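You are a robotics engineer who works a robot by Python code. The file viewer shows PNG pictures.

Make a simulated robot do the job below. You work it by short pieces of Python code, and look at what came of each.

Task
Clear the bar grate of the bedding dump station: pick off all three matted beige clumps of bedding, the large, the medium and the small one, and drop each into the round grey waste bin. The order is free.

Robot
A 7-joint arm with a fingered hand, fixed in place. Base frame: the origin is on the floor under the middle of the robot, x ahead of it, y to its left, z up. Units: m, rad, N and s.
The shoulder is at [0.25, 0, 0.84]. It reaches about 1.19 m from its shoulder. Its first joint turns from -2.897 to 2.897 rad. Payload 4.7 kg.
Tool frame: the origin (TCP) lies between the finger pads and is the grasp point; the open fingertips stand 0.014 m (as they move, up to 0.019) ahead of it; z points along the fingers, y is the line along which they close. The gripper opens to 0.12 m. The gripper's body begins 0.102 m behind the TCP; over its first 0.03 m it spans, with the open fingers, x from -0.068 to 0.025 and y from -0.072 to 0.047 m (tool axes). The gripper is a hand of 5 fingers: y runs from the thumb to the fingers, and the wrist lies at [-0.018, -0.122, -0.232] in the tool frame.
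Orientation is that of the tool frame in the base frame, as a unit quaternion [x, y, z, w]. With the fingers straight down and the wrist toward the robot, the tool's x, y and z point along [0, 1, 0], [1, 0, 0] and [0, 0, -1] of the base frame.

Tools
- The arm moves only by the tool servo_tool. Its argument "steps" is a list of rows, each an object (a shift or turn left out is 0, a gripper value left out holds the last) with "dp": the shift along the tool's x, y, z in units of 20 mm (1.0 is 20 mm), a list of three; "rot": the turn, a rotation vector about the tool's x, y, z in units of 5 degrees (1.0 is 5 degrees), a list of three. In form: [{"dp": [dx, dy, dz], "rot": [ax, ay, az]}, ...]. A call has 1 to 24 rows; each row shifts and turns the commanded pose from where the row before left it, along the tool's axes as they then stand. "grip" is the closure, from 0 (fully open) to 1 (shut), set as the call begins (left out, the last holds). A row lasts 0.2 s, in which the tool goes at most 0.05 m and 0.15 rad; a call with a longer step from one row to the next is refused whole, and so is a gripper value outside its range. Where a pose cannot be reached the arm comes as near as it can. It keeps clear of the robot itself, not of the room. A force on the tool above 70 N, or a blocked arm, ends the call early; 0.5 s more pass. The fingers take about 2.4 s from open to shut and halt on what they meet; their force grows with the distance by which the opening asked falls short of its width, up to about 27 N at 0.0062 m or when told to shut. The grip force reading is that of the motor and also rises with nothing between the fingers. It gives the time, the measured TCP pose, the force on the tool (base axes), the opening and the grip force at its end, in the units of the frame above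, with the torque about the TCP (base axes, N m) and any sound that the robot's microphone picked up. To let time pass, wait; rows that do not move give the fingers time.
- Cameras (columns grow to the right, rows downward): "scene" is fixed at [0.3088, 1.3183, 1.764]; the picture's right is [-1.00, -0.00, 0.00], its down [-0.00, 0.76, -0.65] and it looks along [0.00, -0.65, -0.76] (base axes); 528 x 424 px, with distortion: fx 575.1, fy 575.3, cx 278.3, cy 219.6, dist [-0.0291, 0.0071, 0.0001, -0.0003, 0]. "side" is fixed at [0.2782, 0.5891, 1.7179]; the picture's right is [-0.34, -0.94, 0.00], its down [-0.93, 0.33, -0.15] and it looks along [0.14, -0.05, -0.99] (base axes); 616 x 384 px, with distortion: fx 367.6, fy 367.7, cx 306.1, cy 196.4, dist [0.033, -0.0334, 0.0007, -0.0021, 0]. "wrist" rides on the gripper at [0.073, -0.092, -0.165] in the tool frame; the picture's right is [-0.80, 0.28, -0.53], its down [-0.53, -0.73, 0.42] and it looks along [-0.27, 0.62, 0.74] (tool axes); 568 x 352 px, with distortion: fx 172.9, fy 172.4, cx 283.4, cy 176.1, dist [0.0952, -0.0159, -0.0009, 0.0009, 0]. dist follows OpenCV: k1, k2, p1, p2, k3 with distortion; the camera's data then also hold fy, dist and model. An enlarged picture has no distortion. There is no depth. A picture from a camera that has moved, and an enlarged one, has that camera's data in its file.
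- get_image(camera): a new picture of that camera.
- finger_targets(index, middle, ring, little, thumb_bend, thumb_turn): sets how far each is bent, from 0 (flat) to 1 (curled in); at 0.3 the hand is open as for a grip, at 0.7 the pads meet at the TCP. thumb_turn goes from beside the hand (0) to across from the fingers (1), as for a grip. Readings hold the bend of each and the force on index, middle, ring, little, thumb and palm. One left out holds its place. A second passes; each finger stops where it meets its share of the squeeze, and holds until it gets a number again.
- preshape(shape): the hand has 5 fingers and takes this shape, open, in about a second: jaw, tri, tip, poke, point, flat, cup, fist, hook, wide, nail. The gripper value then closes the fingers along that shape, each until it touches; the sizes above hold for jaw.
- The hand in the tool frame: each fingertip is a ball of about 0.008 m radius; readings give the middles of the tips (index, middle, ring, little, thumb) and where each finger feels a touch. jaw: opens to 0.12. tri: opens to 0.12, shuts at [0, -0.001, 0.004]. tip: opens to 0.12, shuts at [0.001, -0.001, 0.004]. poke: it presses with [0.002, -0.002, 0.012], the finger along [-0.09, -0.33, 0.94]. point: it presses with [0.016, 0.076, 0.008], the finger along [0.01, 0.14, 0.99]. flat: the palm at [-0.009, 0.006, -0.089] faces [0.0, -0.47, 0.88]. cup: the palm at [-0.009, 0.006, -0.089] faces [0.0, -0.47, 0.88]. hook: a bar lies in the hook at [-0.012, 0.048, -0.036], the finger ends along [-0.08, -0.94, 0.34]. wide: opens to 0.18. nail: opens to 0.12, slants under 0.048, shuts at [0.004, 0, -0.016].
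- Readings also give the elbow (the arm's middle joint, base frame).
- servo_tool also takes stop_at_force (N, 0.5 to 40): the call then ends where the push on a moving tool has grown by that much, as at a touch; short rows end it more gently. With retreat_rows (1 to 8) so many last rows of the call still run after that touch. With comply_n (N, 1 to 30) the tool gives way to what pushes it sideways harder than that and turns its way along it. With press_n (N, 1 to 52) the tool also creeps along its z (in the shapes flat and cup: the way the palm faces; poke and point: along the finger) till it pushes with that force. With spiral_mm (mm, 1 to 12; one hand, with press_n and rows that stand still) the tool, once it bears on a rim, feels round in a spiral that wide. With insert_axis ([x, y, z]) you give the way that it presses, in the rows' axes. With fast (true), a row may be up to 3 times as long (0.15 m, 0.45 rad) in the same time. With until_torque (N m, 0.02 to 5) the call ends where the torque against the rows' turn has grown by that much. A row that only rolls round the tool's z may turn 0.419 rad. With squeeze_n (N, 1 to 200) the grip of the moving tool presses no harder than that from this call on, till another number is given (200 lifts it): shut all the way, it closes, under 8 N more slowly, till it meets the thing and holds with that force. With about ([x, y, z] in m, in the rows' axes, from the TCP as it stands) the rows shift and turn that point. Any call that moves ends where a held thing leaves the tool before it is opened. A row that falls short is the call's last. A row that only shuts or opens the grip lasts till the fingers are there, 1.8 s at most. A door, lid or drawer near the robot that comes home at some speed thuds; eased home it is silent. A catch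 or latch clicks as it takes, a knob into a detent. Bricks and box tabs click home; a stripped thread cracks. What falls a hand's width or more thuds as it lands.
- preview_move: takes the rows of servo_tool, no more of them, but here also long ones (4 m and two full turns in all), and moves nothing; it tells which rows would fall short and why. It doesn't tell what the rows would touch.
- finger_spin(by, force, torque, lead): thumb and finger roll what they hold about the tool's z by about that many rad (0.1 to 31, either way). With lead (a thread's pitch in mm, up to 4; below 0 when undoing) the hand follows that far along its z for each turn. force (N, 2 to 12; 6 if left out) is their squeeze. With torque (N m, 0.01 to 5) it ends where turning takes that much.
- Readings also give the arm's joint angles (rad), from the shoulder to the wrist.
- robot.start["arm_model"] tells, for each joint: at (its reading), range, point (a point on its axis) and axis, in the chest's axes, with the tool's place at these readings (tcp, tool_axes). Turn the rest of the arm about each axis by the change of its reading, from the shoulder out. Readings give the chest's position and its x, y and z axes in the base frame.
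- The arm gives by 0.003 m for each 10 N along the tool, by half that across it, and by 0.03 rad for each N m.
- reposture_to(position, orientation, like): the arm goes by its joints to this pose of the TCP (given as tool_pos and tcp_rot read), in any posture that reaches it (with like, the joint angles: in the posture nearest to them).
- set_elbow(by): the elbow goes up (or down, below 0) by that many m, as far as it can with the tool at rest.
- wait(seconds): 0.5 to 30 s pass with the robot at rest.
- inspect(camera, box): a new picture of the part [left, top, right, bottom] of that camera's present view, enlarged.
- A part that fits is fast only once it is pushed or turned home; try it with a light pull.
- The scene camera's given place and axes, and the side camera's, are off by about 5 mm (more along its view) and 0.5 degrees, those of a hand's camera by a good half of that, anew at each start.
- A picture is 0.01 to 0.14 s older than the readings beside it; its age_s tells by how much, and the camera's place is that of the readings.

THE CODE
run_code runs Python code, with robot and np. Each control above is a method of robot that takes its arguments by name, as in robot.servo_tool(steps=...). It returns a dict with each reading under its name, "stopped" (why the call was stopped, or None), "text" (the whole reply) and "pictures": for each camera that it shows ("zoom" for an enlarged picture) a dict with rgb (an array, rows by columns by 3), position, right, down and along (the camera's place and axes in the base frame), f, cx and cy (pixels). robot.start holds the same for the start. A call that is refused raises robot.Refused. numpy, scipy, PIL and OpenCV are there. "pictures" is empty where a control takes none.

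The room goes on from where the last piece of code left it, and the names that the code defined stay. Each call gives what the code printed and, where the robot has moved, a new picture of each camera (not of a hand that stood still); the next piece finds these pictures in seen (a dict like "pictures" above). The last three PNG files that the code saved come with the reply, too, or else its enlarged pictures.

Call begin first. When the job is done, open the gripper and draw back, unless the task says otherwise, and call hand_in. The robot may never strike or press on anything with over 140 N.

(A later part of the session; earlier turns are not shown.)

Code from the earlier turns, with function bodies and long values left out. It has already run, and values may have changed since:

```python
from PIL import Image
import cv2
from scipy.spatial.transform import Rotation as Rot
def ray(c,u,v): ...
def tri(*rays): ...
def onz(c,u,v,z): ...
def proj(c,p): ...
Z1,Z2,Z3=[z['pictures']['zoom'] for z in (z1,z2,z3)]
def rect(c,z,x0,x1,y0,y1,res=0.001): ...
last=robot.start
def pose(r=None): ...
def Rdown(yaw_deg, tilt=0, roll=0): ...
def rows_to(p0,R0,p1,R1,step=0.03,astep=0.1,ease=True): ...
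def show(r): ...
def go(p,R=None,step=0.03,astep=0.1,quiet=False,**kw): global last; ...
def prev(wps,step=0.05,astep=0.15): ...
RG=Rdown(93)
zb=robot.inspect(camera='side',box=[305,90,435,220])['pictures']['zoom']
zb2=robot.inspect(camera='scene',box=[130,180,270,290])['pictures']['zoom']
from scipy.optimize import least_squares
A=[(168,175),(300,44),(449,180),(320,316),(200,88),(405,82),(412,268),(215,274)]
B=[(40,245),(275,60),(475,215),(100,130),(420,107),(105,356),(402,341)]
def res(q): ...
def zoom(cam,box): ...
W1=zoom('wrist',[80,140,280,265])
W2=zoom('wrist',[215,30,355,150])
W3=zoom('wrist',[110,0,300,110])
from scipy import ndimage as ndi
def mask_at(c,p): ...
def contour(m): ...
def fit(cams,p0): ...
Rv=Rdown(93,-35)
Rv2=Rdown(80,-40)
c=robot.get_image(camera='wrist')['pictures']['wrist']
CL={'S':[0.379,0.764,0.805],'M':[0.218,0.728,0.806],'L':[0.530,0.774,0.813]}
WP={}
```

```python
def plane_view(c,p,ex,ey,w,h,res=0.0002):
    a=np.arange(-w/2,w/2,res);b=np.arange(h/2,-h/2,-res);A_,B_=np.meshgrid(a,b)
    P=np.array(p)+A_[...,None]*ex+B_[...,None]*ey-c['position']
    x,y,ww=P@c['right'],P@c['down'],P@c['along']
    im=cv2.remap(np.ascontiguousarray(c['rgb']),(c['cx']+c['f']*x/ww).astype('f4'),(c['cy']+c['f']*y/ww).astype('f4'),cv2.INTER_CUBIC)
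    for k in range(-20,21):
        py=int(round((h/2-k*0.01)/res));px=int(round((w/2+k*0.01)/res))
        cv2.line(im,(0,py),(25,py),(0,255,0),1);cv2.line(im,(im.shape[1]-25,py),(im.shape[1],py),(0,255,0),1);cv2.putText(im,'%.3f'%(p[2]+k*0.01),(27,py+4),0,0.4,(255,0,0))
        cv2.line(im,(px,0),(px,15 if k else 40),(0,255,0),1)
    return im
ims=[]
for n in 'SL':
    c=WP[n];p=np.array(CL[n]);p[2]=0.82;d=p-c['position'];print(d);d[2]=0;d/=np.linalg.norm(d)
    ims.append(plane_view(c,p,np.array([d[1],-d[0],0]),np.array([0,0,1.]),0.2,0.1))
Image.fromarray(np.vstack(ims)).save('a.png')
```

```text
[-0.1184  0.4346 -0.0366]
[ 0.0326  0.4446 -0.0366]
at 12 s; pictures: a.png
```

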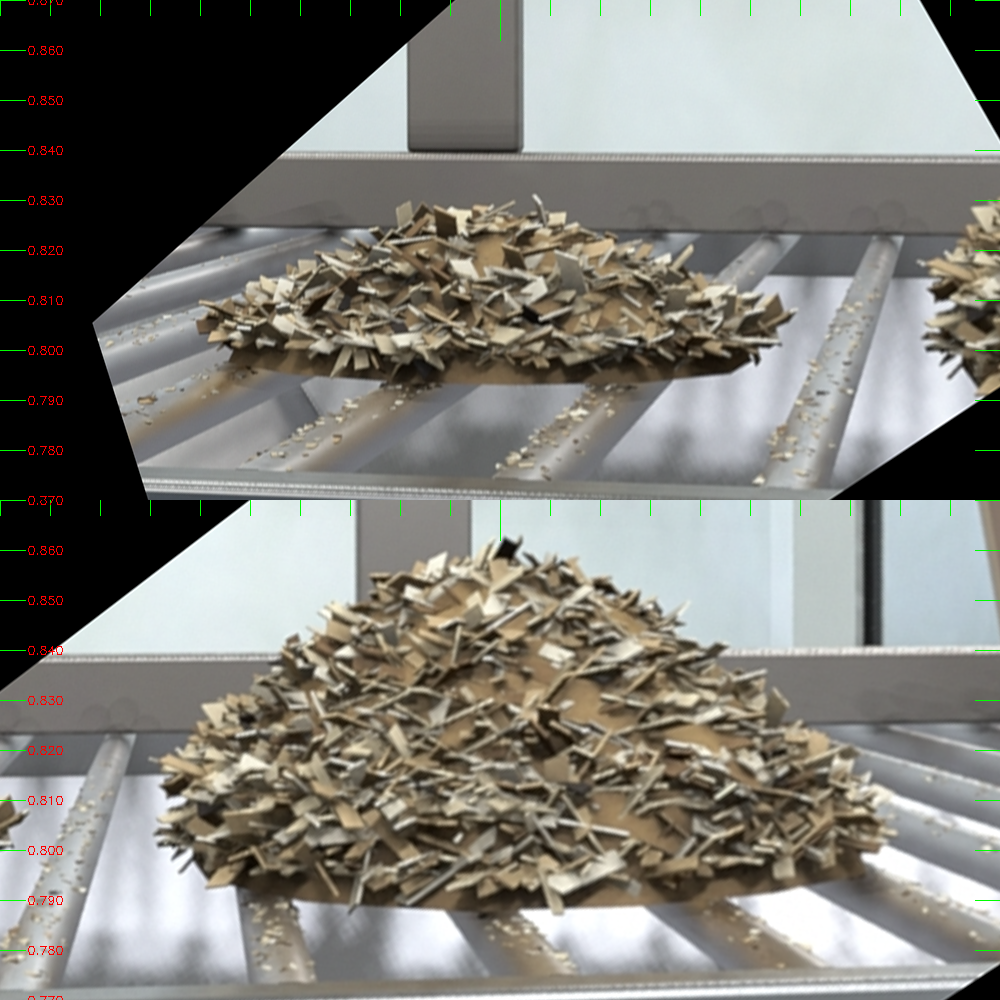

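```python
go([0.55,0.50,0.98],RG,step=0.025,astep=0.08)
def setgrip(g,n=1,**kw):
    global last
    last=robot.servo_tool(steps=[{'dp':[0,0,0]}]*n,grip=g,**kw);return last
for sh in ('jaw','wide','tri','tip'):
    last=robot.preshape(shape=sh);print(sh)
    for g in (0,0.1,0.2,0.3,0.4,0.5):
        r=setgrip(g);print(g,r['opening'],r['bend'],r['fingertips'])
last=robot.preshape(shape='jaw');r=setgrip(0);print(r['text'])
```

```text
{'stopped': None, 'clock': 14.7, 'tool_pos': [0.5502, 0.4991, 0.9793], 'tcp_rot': [-0.028, 1.0, -0.001, 0.003], 'wrist_force': [-0.3, 0.0, 0.5], 'opening': 0.1196, 'grasp_force': 0.0, 'finger forces': [0.1, 0.1, 0.0, 0.0, 0.0, 0.1], 'bend': [0.3, 0.3, 0.3, 0.3, 0.3, 0.97], 'joint angles': [-0.864, 0.073, -0.005, 1.861, 0.602, 0.808, -1.098], 'elbow': [0.3, 0.0586, 1.3234]}
jaw
0 0.1196 [0.3, 0.3, 0.3, 0.3, 0.3, 0.97] [[0.0074, 0.0681, 0.004], [-0.0134, 0.069, 0.0051], [-0.0326, 0.0687, -0.0002], [-0.0511, 0.0676, -0.0223], [0.0, -0.0684, 0.0029]]
0.1 0.1073 [0.34, 0.34, 0.34, 0.35, 0.34, 0.98] [[0.0068, 0.0629, 0.0047], [-0.0127, 0.0622, 0.0051], [-0.0333, 0.0629, -0.0002], [-0.0513, 0.061, -0.0188], [0.0006, -0.0635, 0.0032]]
0.2 0.0952 [0.38, 0.38, 0.38, 0.41, 0.39, 0.99] [[0.0073, 0.056, 0.0056], [-0.0132, 0.0561, 0.0048], [-0.032, 0.0584, 0.0003], [-0.0497, 0.0538, -0.0159], [0.0, -0.0572, 0.0029]]
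0.3 0.0812 [0.42, 0.42, 0.42, 0.44, 0.44, 0.99] [[0.0072, 0.0493, 0.0053], [-0.0132, 0.0508, 0.0052], [-0.0337, 0.0518, -0.0003], [-0.0504, 0.0493, -0.0133], [0.0002, -0.0476, 0.003]]
0.4 0.0715 [0.46, 0.46, 0.46, 0.47, 0.47, 0.99] [[0.007, 0.0446, 0.0052], [-0.0126, 0.0436, 0.0046], [-0.0322, 0.0467, 0.0005], [-0.0503, 0.0431, -0.0133], [0.0001, -0.0456, 0.0039]]
0.5 0.06 [0.5, 0.5, 0.5, 0.5, 0.5, 1.0] [[0.0074, 0.0386, 0.0043], [-0.0121, 0.0378, 0.0048], [-0.0317, 0.04, -0.0002], [-0.0511, 0.0408, -0.0154], [0.0001, -0.04, 0.0036]]
wide
0 0.1801 [0.14, 0.15, 0.12, 0.0, 0.0, 1.0] [[0.0077, 0.0978, -0.0194], [-0.0134, 0.0984, -0.018], [-0.0324, 0.0991, -0.0234], [-0.0544, 0.0926, -0.047], [-0.0008, -0.1001, -0.0192]]
0.1 0.1626 [0.21, 0.21, 0.18, 0.08, 0.0, 1.0] [[0.0074, 0.0881, -0.0103], [-0.0128, 0.0895, -0.0101], [-0.0323, 0.0895, -0.014], [-0.0529, 0.0859, -0.0381], [0.0006, -0.0908, -0.0104]]
0.2 0.1442 [0.26, 0.25, 0.23, 0.19, 0.0, 1.0] [[0.0067, 0.0797, -0.0028], [-0.0126, 0.0796, -0.0014], [-0.032, 0.0809, -0.0075], [-0.0515, 0.0778, -0.0306], [0.0003, -0.08, -0.0039]]
0.3 0.125 [0.31, 0.3, 0.28, 0.28, 0.37, 0.98] [[0.007, 0.0686, 0.0031], [-0.0131, 0.0686, 0.0038], [-0.0324, 0.0716, -0.0011], [-0.0513, 0.0707, -0.0252], [-0.0005, -0.0651, 0.0028]]
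0.4 0.1105 [0.33, 0.34, 0.34, 0.35, 0.34, 0.98] [[0.007, 0.0623, 0.0064], [-0.013, 0.062, 0.0052], [-0.032, 0.0633, -0.0003], [-0.0511, 0.0613, -0.0201], [0.0, -0.0612, 0.0038]]
0.5 0.0906 [0.4, 0.4, 0.4, 0.4, 0.4, 0.99] [[0.0068, 0.0526, 0.0049], [-0.0126, 0.053, 0.0051], [-0.032, 0.0534, -0.0005], [-0.0504, 0.0563, -0.0181], [-0.0005, -0.054, 0.0035]]
tri
0 0.1189 [0.31, 0.3, 0.95, 0.95, 0.31, 0.97] [[0.0099, 0.0658, 0.0047], [-0.0104, 0.0678, 0.0044], [-0.0303, -0.0085, -0.0662], [-0.0433, -0.0095, -0.072], [-0.0003, -0.0689, 0.0026]]
0.1 0.1078 [0.35, 0.35, 0.95, 0.96, 0.35, 0.98] [[0.0094, 0.0569, 0.0065], [-0.0102, 0.0613, 0.0043], [-0.0303, -0.0085, -0.0662], [-0.043, -0.0107, -0.0747], [0.0002, -0.0619, 0.0038]]
0.2 0.0936 [0.37, 0.4, 0.96, 0.97, 0.39, 0.99] [[0.0097, 0.0579, 0.0051], [-0.0114, 0.0524, 0.0043], [-0.0303, -0.008, -0.0671], [-0.0422, -0.0098, -0.0748], [0.0002, -0.0517, 0.0043]]
0.3 0.0857 [0.42, 0.42, 0.95, 0.96, 0.42, 0.99] [[0.0098, 0.0512, 0.0041], [-0.0095, 0.0516, 0.006], [-0.0298, -0.0088, -0.0657], [-0.0432, -0.0111, -0.0727], [0.0002, -0.0517, 0.0043]]
0.4 0.0728 [0.45, 0.46, 0.95, 0.96, 0.46, 0.99] [[0.0101, 0.045, 0.005], [-0.01, 0.0434, 0.0049], [-0.0298, -0.0085, -0.0658], [-0.0439, -0.01, -0.0738], [-0.0002, -0.0447, 0.0047]]
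0.5 0.0594 [0.5, 0.5, 0.95, 0.96, 0.5, 1.0] [[0.0091, 0.0378, 0.0054], [-0.0093, 0.0385, 0.0049], [-0.029, -0.0098, -0.0662], [-0.0439, -0.01, -0.0738], [0.0002, -0.0383, 0.0049]]
tip
0 0.1167 [0.3, 0.93, 0.95, 0.96, 0.31, 0.97] [[-0.0003, 0.068, 0.0038], [-0.01, -0.0047, -0.0566], [-0.029, -0.0098, -0.0662], [-0.0439, -0.01, -0.0738], [0.0005, -0.0688, 0.0027]]
0.1 0.1069 [0.34, 0.93, 0.95, 0.96, 0.34, 0.98] [[-0.001, 0.0622, 0.0042], [-0.01, -0.0047, -0.0566], [-0.029, -0.0098, -0.0662], [-0.0439, -0.01, -0.0738], [-0.0002, -0.0635, 0.0045]]
0.2 0.0977 [0.37, 0.93, 0.95, 0.96, 0.38, 0.98] [[0.0, 0.0573, 0.0053], [-0.01, -0.0047, -0.0566], [-0.029, -0.0098, -0.0662], [-0.0439, -0.01, -0.0738], [0.0007, -0.0585, 0.0046]]
0.3 0.0868 [0.41, 0.93, 0.95, 0.96, 0.41, 0.99] [[-0.0002, 0.0512, 0.005], [-0.0098, -0.0048, -0.0559], [-0.029, -0.0098, -0.0662], [-0.0431, -0.0091, -0.0721], [0.001, -0.052, 0.0041]]
0.4 0.072 [0.46, 0.93, 0.95, 0.96, 0.46, 1.0] [[-0.0003, 0.0431, 0.0054], [-0.0096, -0.004, -0.0559], [-0.029, -0.0098, -0.0662], [-0.0431, -0.0091, -0.0721], [0.0005, -0.0447, 0.0035]]
0.5 0.0593 [0.5, 0.93, 0.95, 0.96, 0.5, 1.0] [[-0.0002, 0.0376, 0.0047], [-0.0096, -0.004, -0.0559], [-0.0299, -0.0092, -0.066], [-0.0431, -0.0091, -0.0721], [0.0003, -0.039, 0.0038]]
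clock: 45.6
tool_pos: [0.5501, 0.4991, 0.9792]
tcp_rot: [-0.028, 1.0, -0.001, 0.003]
wrist_force: [0.6, 0.2, -0.2]
mean force: [-0.17, 0.02, 0.34]
ft_torque: [0.0, 0.0, 0.02]
opening: 0.1138
grasp_force: 0.2
shape: jaw
bend: [0.32, 0.3, 0.3, 0.33, 0.34, 0.97]
finger forces: [0.0, 0.1, 0.0, 0.0, 0.0, 0.0]
fingertips: [[0.0072, 0.0631, 0.0051], [-0.0128, 0.0677, 0.0046], [-0.0338, 0.0691, 0.0001], [-0.049, 0.0628, -0.0203], [0.0009, -0.0685, 0.002]]
joint angles: [-0.862, 0.073, -0.005, 1.861, 0.604, 0.808, -1.1]
elbow: [0.3007, 0.0588, 1.3251]
joints allow a turn about the tool's z of: [3.491, -2.269]
chest position: [0.2488, 0.0004, 0.84]
chest axes: [[1.0, 0.0, -0.0001], [0.0, 1.0, -0.0001], [0.0001, 0.0001, 1.0]]
at 46 s; pictures: scene, wrist, side
```

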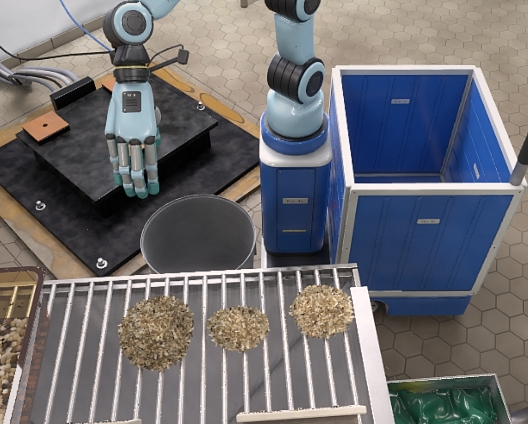

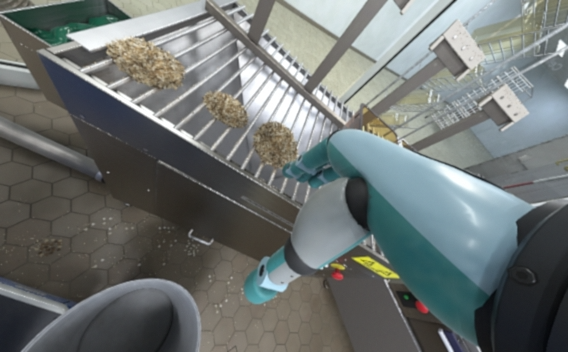

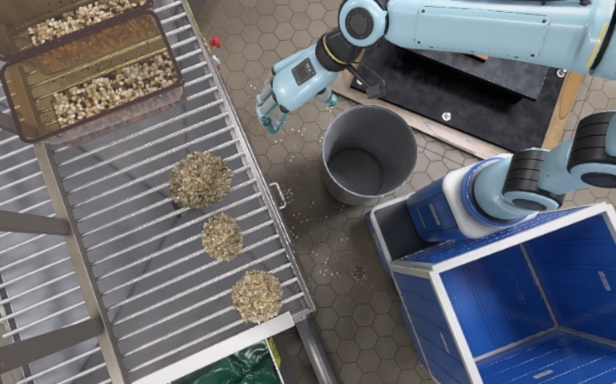

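```python
last=robot.preshape(shape='tri');setgrip(0)
RG=Rdown(93.3)
go([0.389,0.764,0.96],RG)
go([0.389,0.764,0.85],RG,step=0.02)
def tips(r=None):
    r=r or last;p,R=pose(r);return p+R.apply(np.array(r['fingertips']))
def mark(c,P,name,rad=0.008):
    im=np.ascontiguousarray(c['rgb']).copy()
    for p in P:
        u,v=proj(c,p);d=(p-c['position'])@c['along']
        cv2.circle(im,(int(u),int(v)),int(c['f']*rad/d),(255,0,0),1)
    Image.fromarray(im).save(name)
print(tips())
Wa=zoom('wrist',[200,130,360,330]);mark(Wa,tips(),'a.png')
Sa=zoom('scene',[190,280,290,370]);mark(Sa,tips(),'b.png')
Image.fromarray(rect(Wa,0.793,0.28,0.48,0.65,0.87,0.00025)).save('c.png')
```

```text
{'stopped': None, 'clock': 52.2, 'tool_pos': [0.3886, 0.764, 0.9609], 'tcp_rot': [-0.027, 1.0, 0.001, 0.0], 'wrist_force': [0.5, 0.0, -1.0], 'opening': 0.1138, 'grasp_force': 0.1, 'finger forces': [0.0, 0.0, 0.1, 0.0, 0.0, 0.1], 'bend': [0.32, 0.3, 0.95, 0.96, 0.34, 0.97], 'joint angles': [-1.321, 0.424, -0.026, 1.447, 0.288, 0.689, -0.471], 'elbow': [0.3109, 0.225, 1.2696]}
{'stopped': None, 'clock': 54.4, 'tool_pos': [0.3899, 0.7628, 0.8505], 'tcp_rot': [-0.031, 1.0, 0.0, 0.0], 'wrist_force': [0.1, 0.2, -0.3], 'opening': 0.1138, 'grasp_force': 0.0, 'finger forces': [0.0, 0.0, 0.0, 0.0, 0.1, 0.1], 'bend': [0.32, 0.3, 0.95, 0.96, 0.34, 0.97], 'joint angles': [-1.318, 0.442, 0.08, 1.546, 0.414, 0.487, -0.623], 'elbow': [0.3164, 0.2516, 1.2512]}
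[[0.3757 0.8249 0.8448]
 [0.3968 0.8316 0.8447]
 [0.4207 0.7556 0.9154]
 [0.4338 0.7556 0.9236]
 [0.3932 0.6944 0.8485]]
at 55 s; pictures: scene, wrist, side, a.png, b.png, c.png
```

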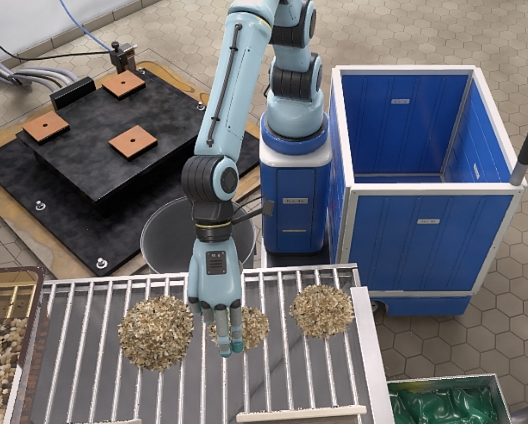

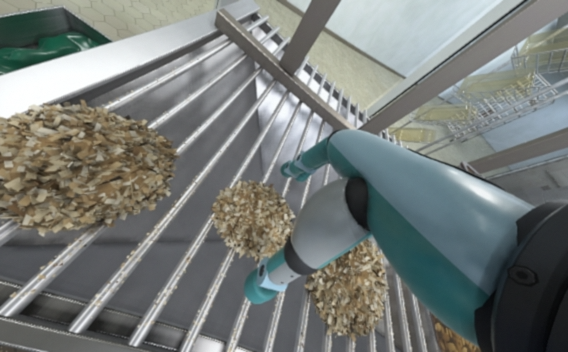

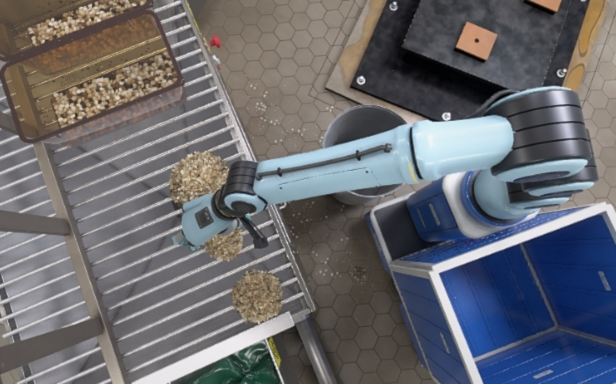

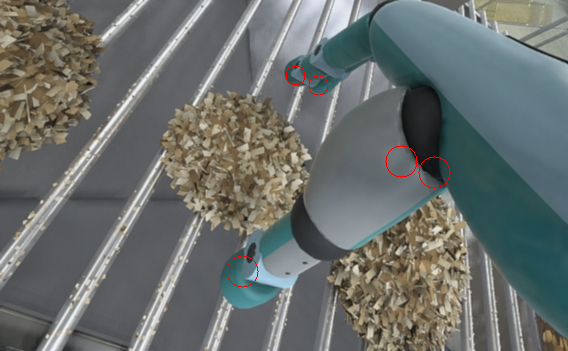

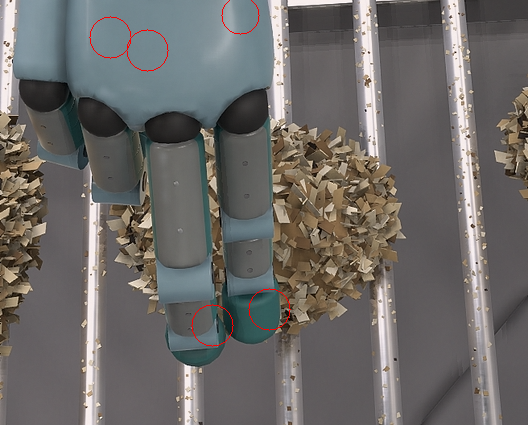

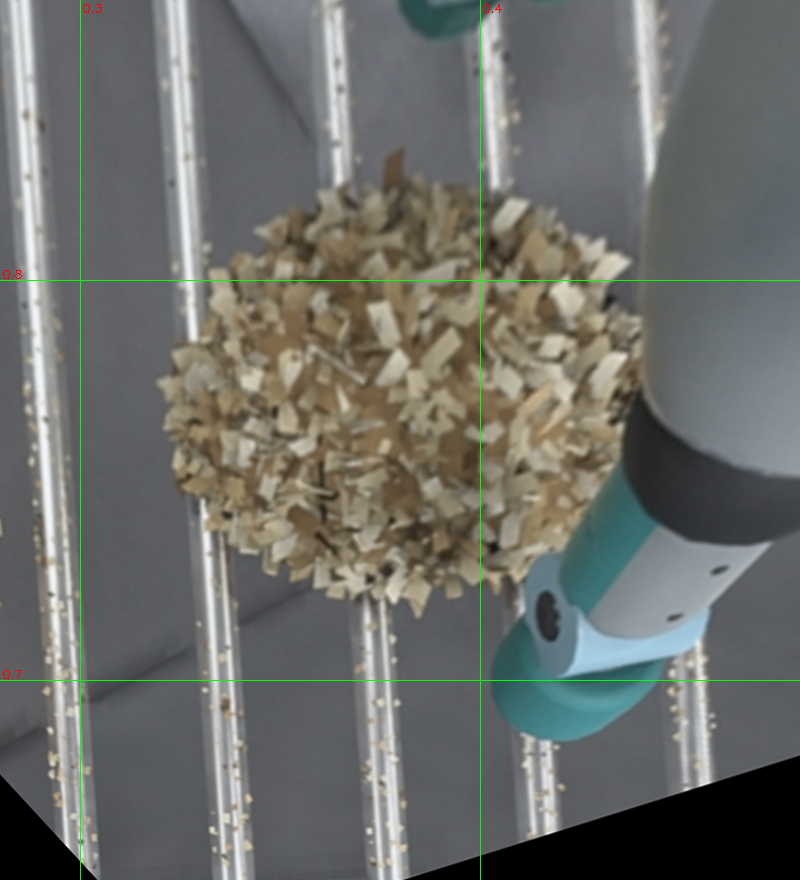

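```python
RG=Rdown(93.6)
go([0.387,0.765,0.825],RG,step=0.01)
r=go([0.387,0.765,0.799],RG,step=0.002,stop_at_force=2.5)
print(r['text']);print(tips())
Wa=zoom('wrist',[200,130,360,330])
Sa=zoom('scene',[190,295,290,385])
```

```text
{'stopped': None, 'clock': 58.2, 'tool_pos': [0.3869, 0.7663, 0.8245], 'tcp_rot': [-0.031, 1.0, 0.0, 0.0], 'wrist_force': [1.1, 0.1, -0.5], 'opening': 0.1138, 'grasp_force': 0.1, 'finger forces': [0.1, 0.1, 0.0, 0.1, 0.0, 0.1], 'bend': [0.32, 0.3, 0.95, 0.96, 0.34, 0.97], 'joint angles': [-1.325, 0.454, 0.103, 1.555, 0.445, 0.443, -0.654], 'elbow': [0.3166, 0.2622, 1.2448]}
STOP stopped in row 9: the force on the tool changed by as much as was asked; the commanded pose now lies on the row's line, as far along as the tool got
{'stopped': "stopped in row 9: the force on the tool changed by as much as was asked; the commanded pose now lies on the row's line, as far along as the tool got", 'clock': 60.6, 'tool_pos': [0.3858, 0.7657, 0.814], 'tcp_rot': [-0.031, 1.0, 0.003, -0.001], 'wrist_force': [0.1, 0.3, 1.3], 'opening': 0.1135, 'grasp_force': 0.1, 'finger forces': [0.1, 1.1, 0.1, 0.0, 0.1, 0.0], 'bend': [0.32, 0.3, 0.95, 0.96, 0.34, 0.97], 'joint angles': [-1.323, 0.456, 0.117, 1.562, 0.471, 0.421, -0.684], 'elbow': [0.3204, 0.2675, 1.2419]}
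clock: 60.6
tool_pos: [0.3858, 0.7657, 0.814]
tcp_rot: [-0.031, 1.0, 0.003, -0.001]
wrist_force: [0.1, 0.3, 1.3]
ft_torque: [0.09, 0.0, -0.03]
opening: 0.1135
grasp_force: 0.1
shape: tri
bend: [0.32, 0.3, 0.95, 0.96, 0.34, 0.97]
finger forces: [0.1, 1.1, 0.1, 0.0, 0.1, 0.0]
fingertips: [[0.0103, 0.0629, 0.0057], [-0.0111, 0.0682, 0.0058], [-0.0303, -0.0091, -0.0649], [-0.0434, -0.0099, -0.0731], [0.0009, -0.0685, 0.002]]
touch: [-, [-0.0156, 0.0711, 0.0139], -, -, -]
joint angles: [-1.323, 0.456, 0.117, 1.562, 0.471, 0.421, -0.684]
elbow: [0.3204, 0.2675, 1.2419]
joints allow a turn about the tool's z of: [0.0, -2.094]
chest position: [0.2488, 0.0004, 0.84]
chest axes: [[1.0, 0.0, -0.0001], [0.0, 1.0, -0.0001], [0.0001, 0.0001, 1.0]]
stopped in row 9: the force on the tool changed by as much as was asked; the commanded pose now lies on the row's line, as far along as the tool got
[[0.3716 0.8279 0.8087]
 [0.3926 0.8345 0.8086]
 [0.4167 0.7581 0.8788]
 [0.4299 0.7581 0.887 ]
 [0.3891 0.6973 0.8116]]
at 61 s; pictures: scene, wrist, side, 072_zoom.png, 073_zoom.png
```

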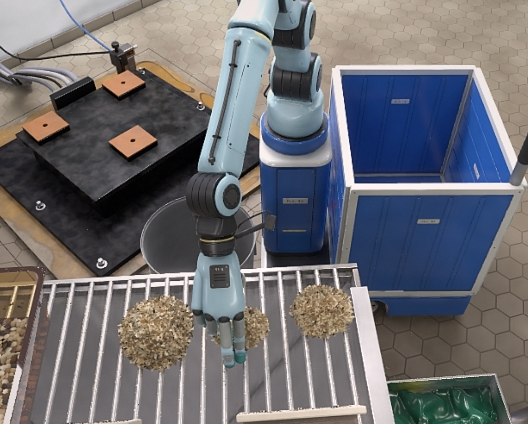

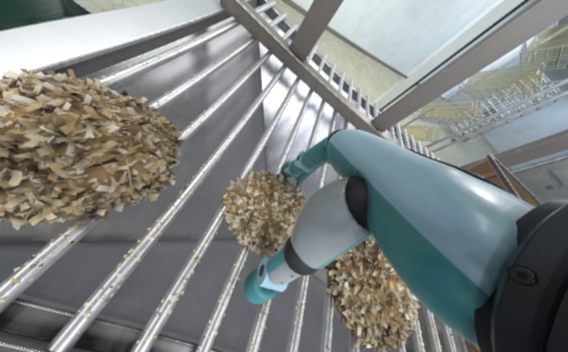

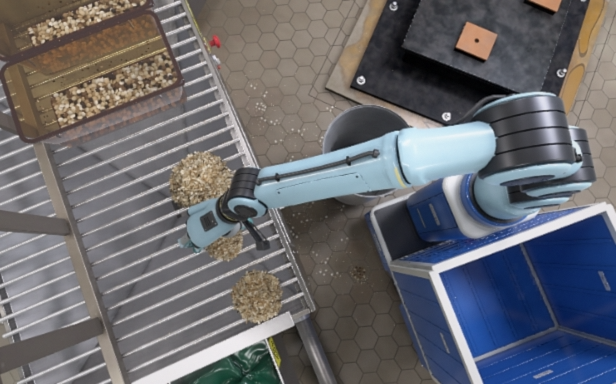

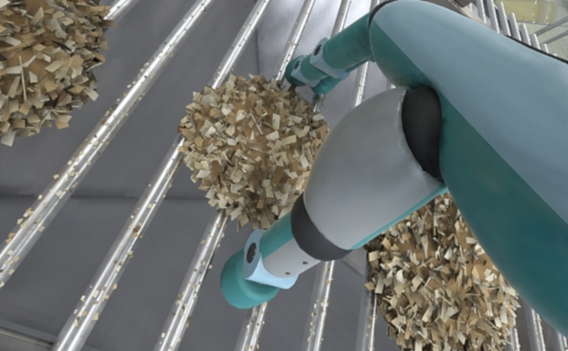

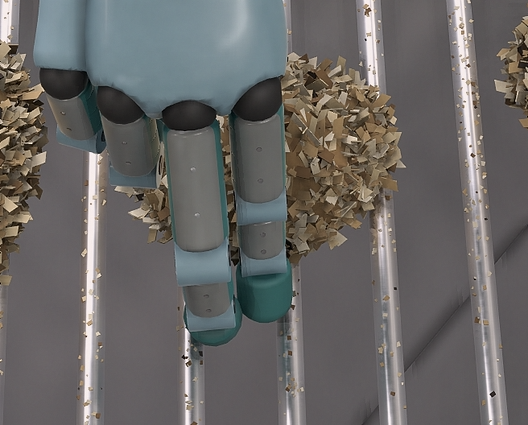

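```python
go([0.385,0.766,0.816],Rdown(93.6,-3),step=0.005,astep=0.03,quiet=True)
r=go([0.385,0.766,0.802],Rdown(93.6,-3),step=0.002,stop_at_force=3)
print(r.get('touch'));print(tips())
```

```text
STOP stopped in row 8: the force on the tool changed by as much as was asked; the commanded pose now lies on the row's line, as far along as the tool got
{'stopped': "stopped in row 8: the force on the tool changed by as much as was asked; the commanded pose now lies on the row's line, as far along as the tool got", 'clock': 65.9, 'tool_pos': [0.384, 0.7659, 0.8062], 'tcp_rot': [-0.032, 0.999, 0.025, -0.001], 'wrist_force': [1.1, 0.6, 1.4], 'opening': 0.1128, 'grasp_force': 0.0, 'finger forces': [0.9, 0.2, 0.0, 0.0, 0.1, 0.0], 'bend': [0.29, 0.3, 0.95, 0.96, 0.34, 0.97], 'joint angles': [-1.321, 0.433, 0.155, 1.583, 0.597, 0.358, -0.81], 'elbow': [0.3168, 0.2619, 1.2408]}
[[0.013, 0.0697, 0.0098], None, None, None, None]
[[0.369  0.8342 0.8075]
 [0.3895 0.8343 0.8046]
 [0.4151 0.7555 0.8706]
 [0.4282 0.7552 0.8787]
 [0.3875 0.6977 0.8008]]
at 66 s; pictures: scene, wrist, side
```

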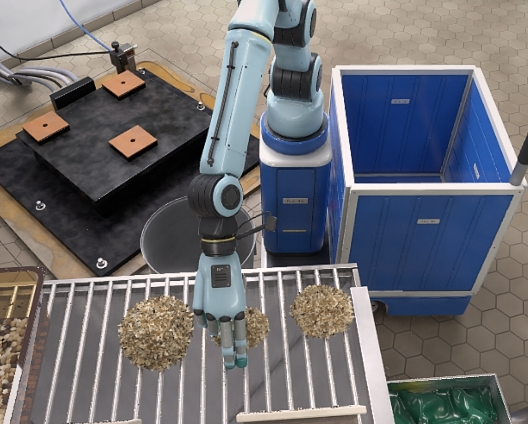

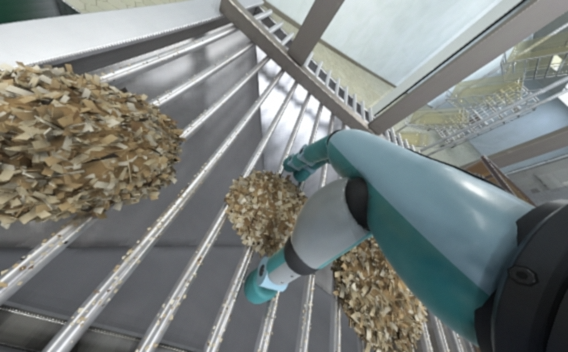

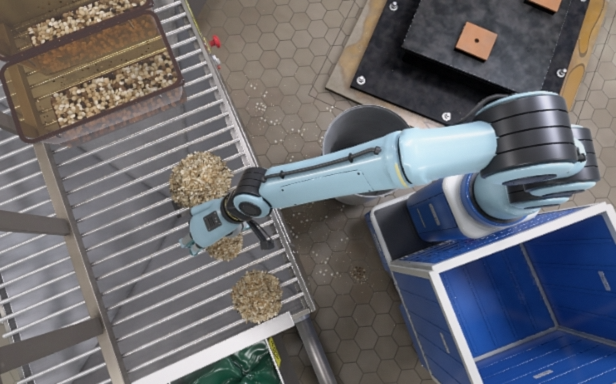

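```python
last=robot.servo_tool(steps=[{'dp':[-0.035,0,0]}]+[{'dp':[0,0,0]}]*11,grip=1,squeeze_n=8)
show(last);print(last.get('touch'));print(tips())
Wa=zoom('wrist',[200,130,360,330])
Sa=zoom('scene',[190,295,290,385])
```

```text
{'stopped': None, 'clock': 71.0, 'tool_pos': [0.3849, 0.7667, 0.8092], 'tcp_rot': [-0.031, 0.999, 0.031, -0.002], 'wrist_force': [0.1, -0.5, 4.9], 'opening': 0.0442, 'grasp_force': 0.2, 'finger forces': [4.8, 0.1, 0.0, 0.1, 0.0, 0.0], 'bend': [0.42, 0.66, 0.95, 0.96, 0.56, 1.0], 'joint angles': [-1.319, 0.424, 0.161, 1.585, 0.625, 0.353, -0.834], 'elbow': [0.3181, 0.2605, 1.2402]}
[[0.0153, 0.0545, 0.0129], None, None, None, None]
[[0.3707 0.8175 0.8067]
 [0.3941 0.7812 0.8051]
 [0.4161 0.7555 0.8733]
 [0.4293 0.755  0.8815]
 [0.3871 0.737  0.8036]]
at 71 s; pictures: scene, wrist, side, 079_zoom.png, 080_zoom.png
```

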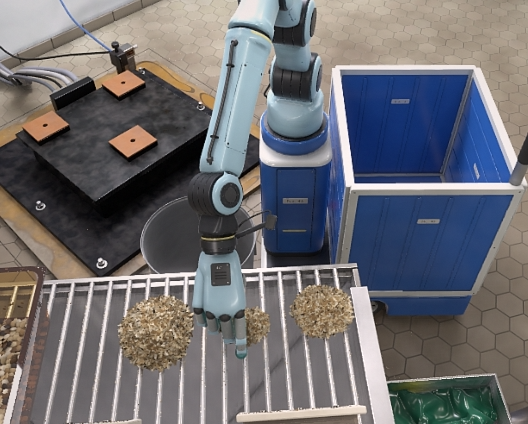

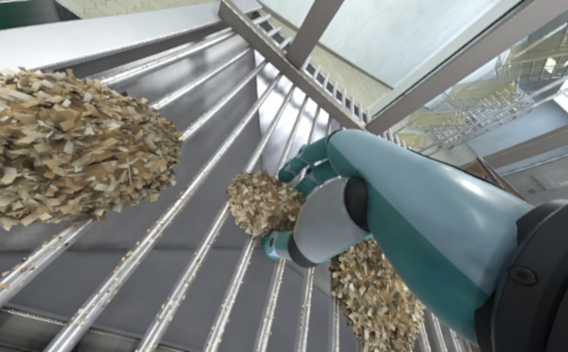

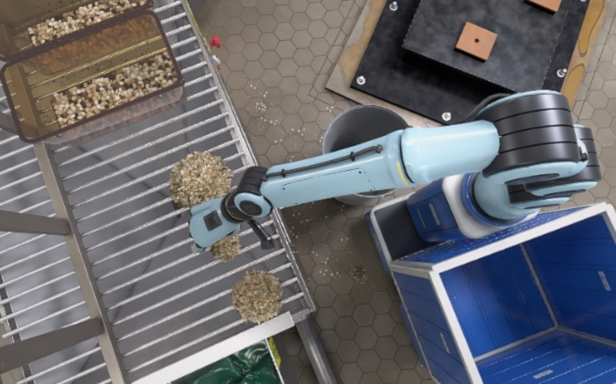

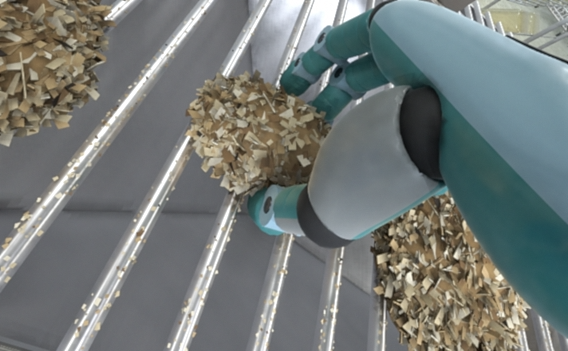

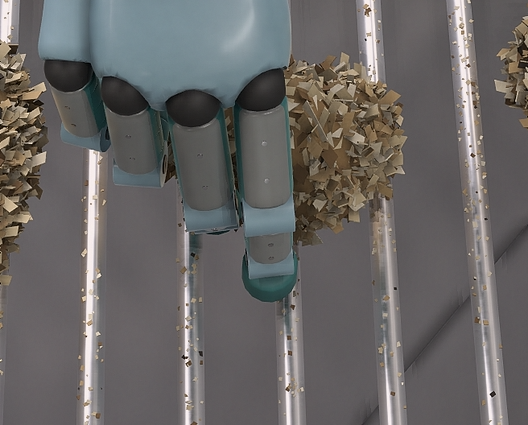

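```python
last=robot.servo_tool(steps=[{'dp':[0,0,-0.1]}]*2+[{'dp':[0,0,0]}]*8)
print(last['text']);print(tips())
Wa=zoom('wrist',[215,150,335,270])
Sa=zoom('scene',[190,295,290,385])
Sb=zoom('side',[180,200,270,280])
```

```text
clock: 74.2
tool_pos: [0.3867, 0.7663, 0.811]
tcp_rot: [-0.031, 0.999, 0.027, 0.0]
wrist_force: [-1.0, 1.0, 0.7]
mean force: [-0.91, 0.24, 0.77]
ft_torque: [0.06, 0.03, 0.03]
opening: 0.0268
grasp_force: 3.6
shape: tri
bend: [0.45, 0.71, 1.0, 1.0, 0.62, 1.0]
finger forces: [1.1, 0.0, 0.0, 0.0, 0.1, 0.0]
fingertips: [[0.0111, 0.0457, 0.0054], [-0.0104, 0.0, 0.0052], [-0.0293, -0.007, -0.0739], [-0.0442, -0.0081, -0.0804], [0.0012, -0.0167, 0.0036]]
touch: [[0.0153, 0.0482, 0.0142], -, -, -, -]
joint angles: [-1.319, 0.428, 0.152, 1.581, 0.595, 0.363, -0.806]
elbow: [0.3181, 0.2605, 1.2402]
joints allow a turn about the tool's z of: [0.0, -2.269]
chest position: [0.2488, 0.0004, 0.84]
chest axes: [[1.0, -0.0001, -0.0001], [0.0001, 1.0, -0.0002], [0.0001, 0.0002, 1.0]]
[[0.3728 0.8114 0.8081]
 [0.3971 0.7672 0.8058]
 [0.4165 0.7572 0.8845]
 [0.4315 0.7566 0.8909]
 [0.3865 0.7498 0.8065]]
at 74 s; pictures: scene, wrist, side, 083_zoom.png, 084_zoom.png, 085_zoom.png
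```

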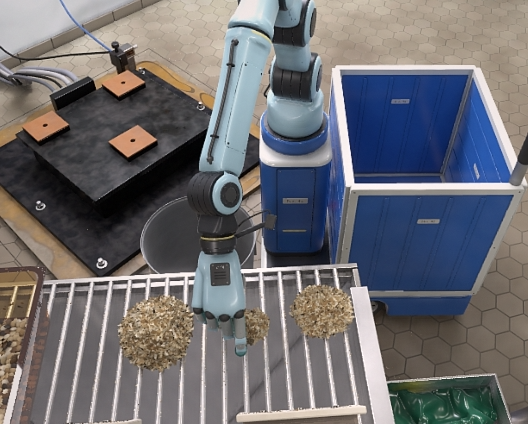

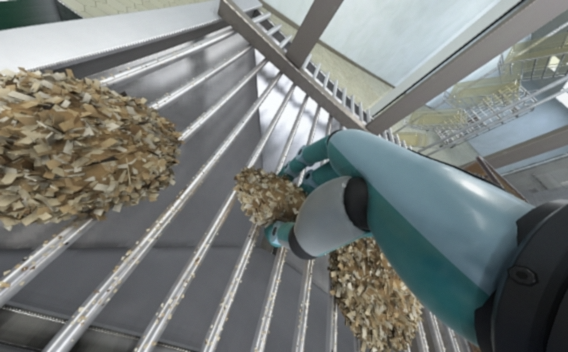

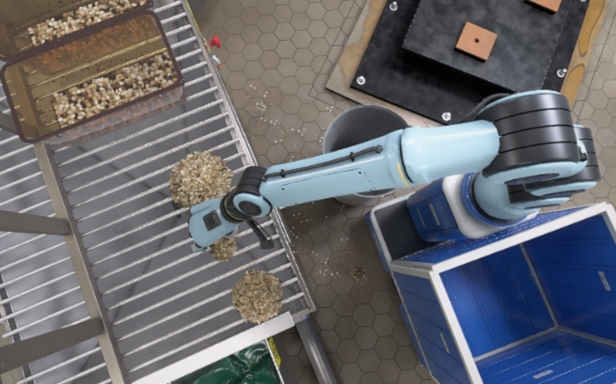

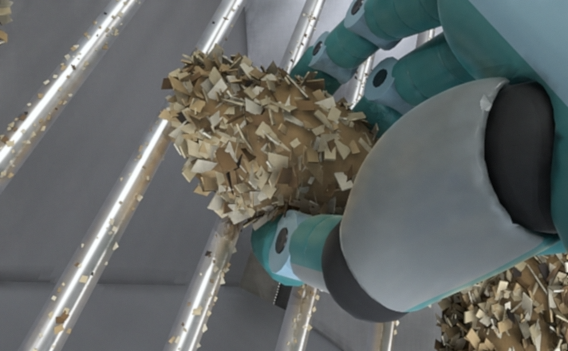

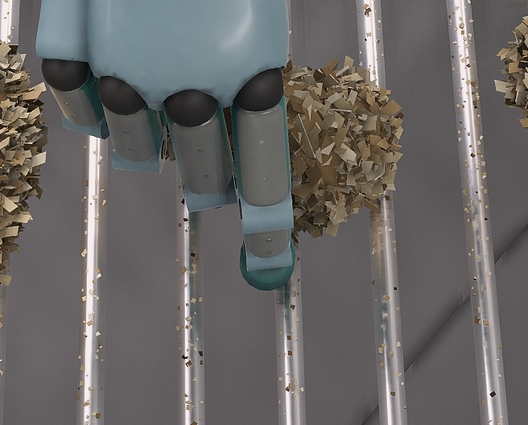

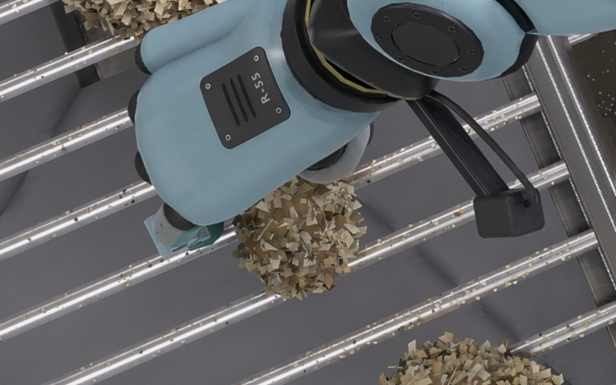

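```python
last=robot.servo_tool(steps=[{'dp':[0,0,-0.075]}]*2+[{'dp':[0,0,0]}]*16)
print(last['text']);print(tips())
Wa=zoom('wrist',[215,150,335,270])
Sb=zoom('side',[180,200,270,280])
```

```text
clock: 77.9
tool_pos: [0.386, 0.7665, 0.8144]
tcp_rot: [-0.032, 0.999, 0.026, 0.0]
wrist_force: [1.4, 0.3, -0.1]
mean force: [-0.01, -0.07, 0.03]
ft_torque: [0.01, 0.01, -0.01]
opening: 0.0267
grasp_force: 3.4
shape: tri
bend: [0.45, 0.71, 1.0, 1.0, 0.62, 1.0]
finger forces: [0.0, 0.0, 0.0, 0.1, 0.1, 0.0]
fingertips: [[0.0106, 0.0458, 0.0051], [-0.0104, 0.0, 0.0052], [-0.0293, -0.007, -0.0739], [-0.0442, -0.0081, -0.0804], [0.0012, -0.0167, 0.0036]]
joint angles: [-1.319, 0.426, 0.148, 1.581, 0.583, 0.368, -0.794]
elbow: [0.3176, 0.2613, 1.2434]
joints allow a turn about the tool's z of: [0.0, -2.269]
chest position: [0.2488, 0.0005, 0.84]
chest axes: [[1.0, 0.0, -0.0001], [0.0, 1.0, -0.0002], [0.0001, 0.0002, 1.0]]
[[0.3725 0.8117 0.8117]
 [0.3964 0.7674 0.8092]
 [0.4158 0.7576 0.8879]
 [0.4308 0.7571 0.8943]
 [0.3859 0.75   0.8099]]
at 78 s; pictures: scene, wrist, side, 088_zoom.png, 089_zoom.png
```

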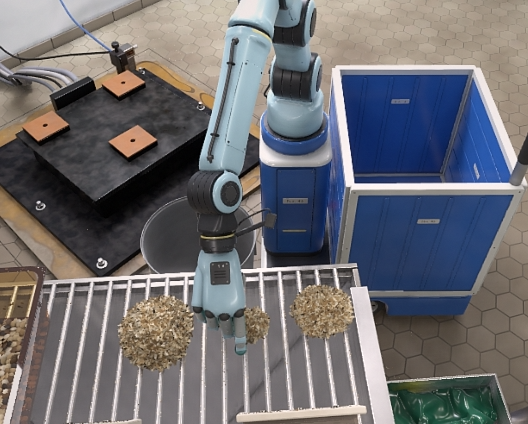

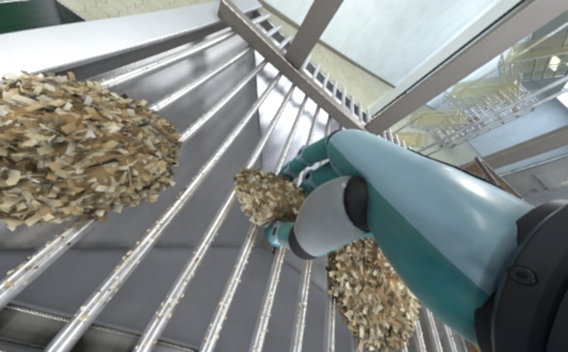

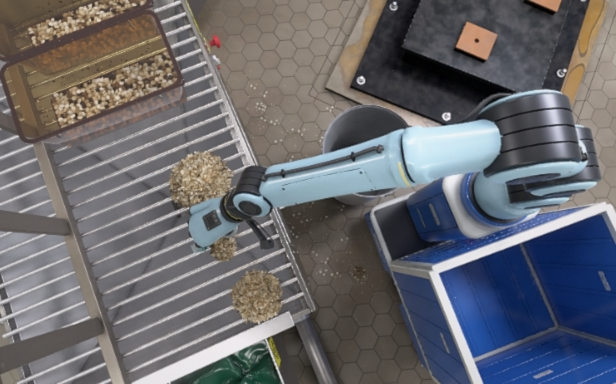

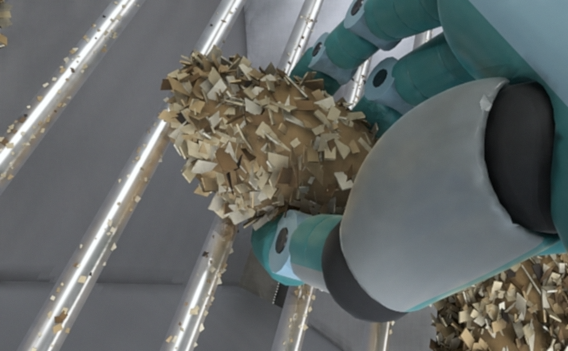

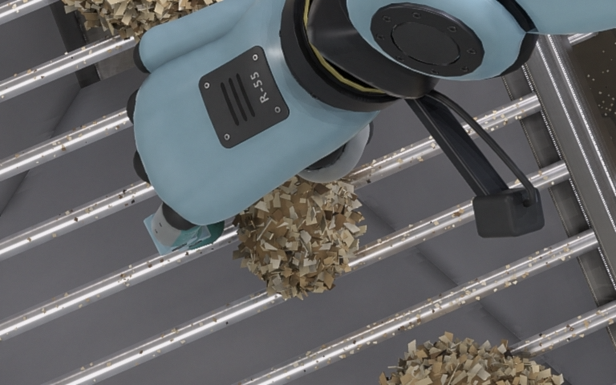

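```python
p,R=pose()
go(p+[0,0,0.04],R,step=0.006)
last=robot.wait(seconds=1.5);print(last['text'])
Wa=zoom('wrist',[215,150,335,270])
Sa=zoom('scene',[190,280,290,370])
```

```text
{'stopped': None, 'clock': 80.1, 'tool_pos': [0.3863, 0.7651, 0.8537], 'tcp_rot': [-0.031, 0.999, 0.026, 0.0], 'wrist_force': [0.3, -0.1, 0.7], 'opening': 0.0267, 'grasp_force': 3.5, 'finger forces': [0.0, 0.2, 0.0, 0.0, 0.1, 0.1], 'bend': [0.45, 0.71, 1.0, 1.0, 0.62, 1.0], 'joint angles': [-1.319, 0.408, 0.112, 1.564, 0.494, 0.431, -0.698], 'elbow': [0.3125, 0.248, 1.2535]}
clock: 81.6
tool_pos: [0.3863, 0.7651, 0.8538]
tcp_rot: [-0.032, 0.999, 0.026, 0.0]
wrist_force: [-0.1, 0.0, 0.0]
mean force: [-0.1, -0.09, -0.23]
ft_torque: [-0.01, -0.01, 0.0]
opening: 0.0267
grasp_force: 4.1
shape: tri
bend: [0.45, 0.71, 1.0, 1.0, 0.62, 1.0]
finger forces: [0.0, 0.0, 0.0, 0.1, 0.0, 0.1]
fingertips: [[0.0106, 0.0458, 0.0051], [-0.0104, 0.0, 0.0052], [-0.0293, -0.007, -0.0739], [-0.0442, -0.0081, -0.0804], [0.0012, -0.0167, 0.0036]]
joint angles: [-1.321, 0.408, 0.112, 1.562, 0.494, 0.431, -0.698]
elbow: [0.3125, 0.248, 1.2535]
chest position: [0.2488, 0.0005, 0.84]
chest axes: [[1.0, 0.0, -0.0001], [0.0, 1.0, -0.0002], [0.0001, 0.0002, 1.0]]
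at 82 s; pictures: scene, wrist, side, 093_zoom.png, 094_zoom.png
```

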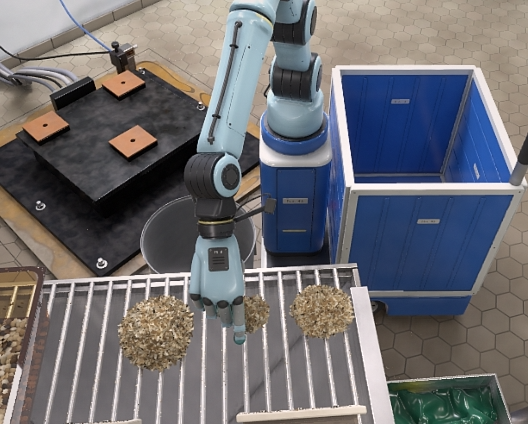

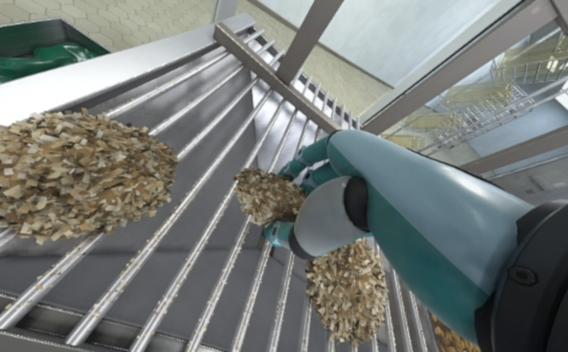

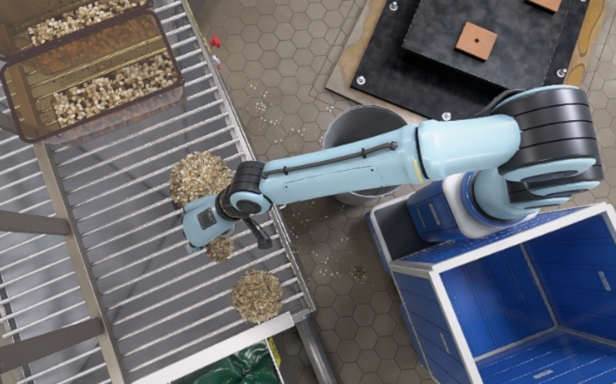

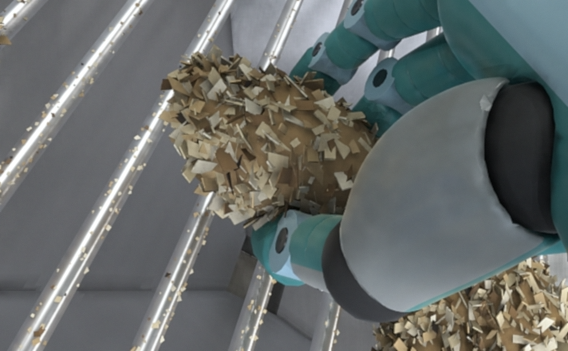

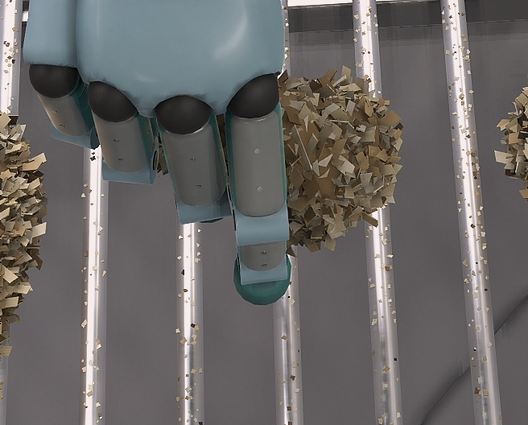

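```python
RB=Rdown(85)
prev([([0.386,0.765,0.92],R),([0.53,0.33,0.92],RB),([0.543,0.255,0.7],RB),([0.543,0.255,0.42],RB)])
go([0.386,0.765,0.92],R,step=0.015,quiet=True)
go([0.53,0.33,0.90],RB,step=0.025)
go([0.543,0.255,0.66],RB,step=0.02)
```

```text
every row is in reach
fingertips at the last pose, as now bent (base frame): [[0.533, 0.301, 0.415], [0.549, 0.255, 0.414], [0.567, 0.245, 0.493], [0.582, 0.242, 0.499], [0.536, 0.238, 0.417]]
{'stopped': None, 'clock': 88.1, 'tool_pos': [0.529, 0.3291, 0.8992], 'tcp_rot': [0.045, 0.999, -0.001, -0.004], 'wrist_force': [-0.5, 0.4, 0.6], 'opening': 0.0238, 'grasp_force': 4.0, 'finger forces': [0.0, 0.1, 0.1, 0.1, 0.0, 0.0], 'bend': [0.47, 0.71, 1.0, 1.0, 0.63, 1.0], 'joint angles': [-0.625, -0.298, 0.257, 2.154, 0.754, 0.726, -1.354], 'elbow': [0.2188, -0.0241, 1.319]}
{'stopped': None, 'clock': 91.7, 'tool_pos': [0.5431, 0.2569, 0.6599], 'tcp_rot': [0.046, 0.999, -0.001, 0.0], 'wrist_force': [0.8, 0.6, 0.0], 'opening': 0.0235, 'grasp_force': 3.2, 'finger forces': [0.1, 0.0, 0.0, 0.0, 0.0, 0.1], 'bend': [0.47, 0.71, 1.0, 1.0, 0.62, 1.0], 'joint angles': [-0.417, -0.23, 0.764, 2.168, 1.426, 0.559, -2.365], 'elbow': [0.3475, 0.0418, 1.2677]}
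at 92 s; pictures: scene, wrist, side
```

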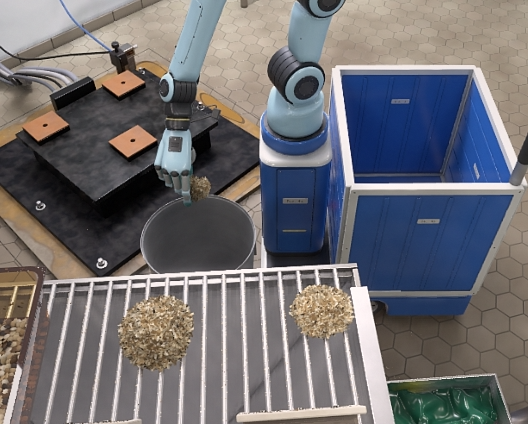

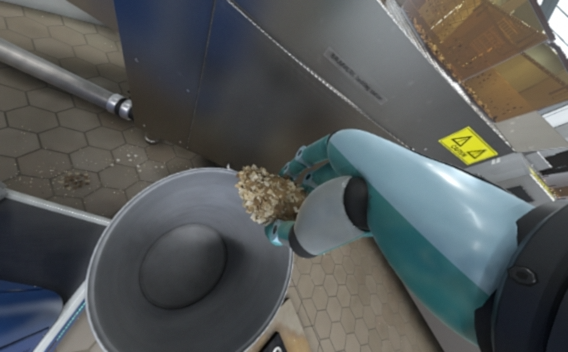

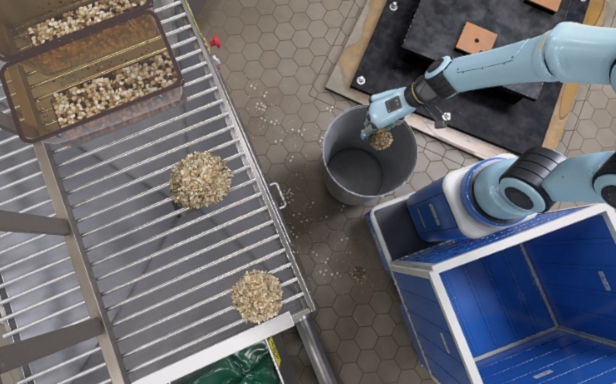

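```python
c=seen['wrist']
C=[(87,285),(105,228),(150,186),(210,169),(292,270),(275,315),(250,345),(100,343)]
def res(q):
    o=[]
    for cc,P in ((zb,A),(zb2,B),(c,C),(c,C)):
        for u,v in P:
            p=onz(cc,u,v,q[2]);o.append(np.hypot(p[0]-q[0],p[1]-q[1])-q[3])
    return o
f=least_squares(res,[0.54,0.26,0.45,0.16]);print(f.x,np.abs(f.fun).max())
RB=Rdown(75)
go([0.54,0.255,0.42],RB,step=0.02)
```

```text
[0.5392 0.2513 0.4433 0.1697] 0.007425525712821318
{'stopped': None, 'clock': 95.1, 'tool_pos': [0.5424, 0.255, 0.4211], 'tcp_rot': [0.125, 0.992, 0.002, 0.003], 'wrist_force': [0.1, -0.3, -0.1], 'opening': 0.0226, 'grasp_force': 3.1, 'finger forces': [0.1, 0.0, 0.1, 0.1, 0.0, 0.0], 'bend': [0.47, 0.71, 1.0, 1.0, 0.63, 1.0], 'joint angles': [-0.443, -0.127, 1.541, 1.618, 2.149, 0.583, -2.998], 'elbow': [0.4466, 0.0929, 1.0786]}
at 95 s; pictures: scene, wrist, side
```

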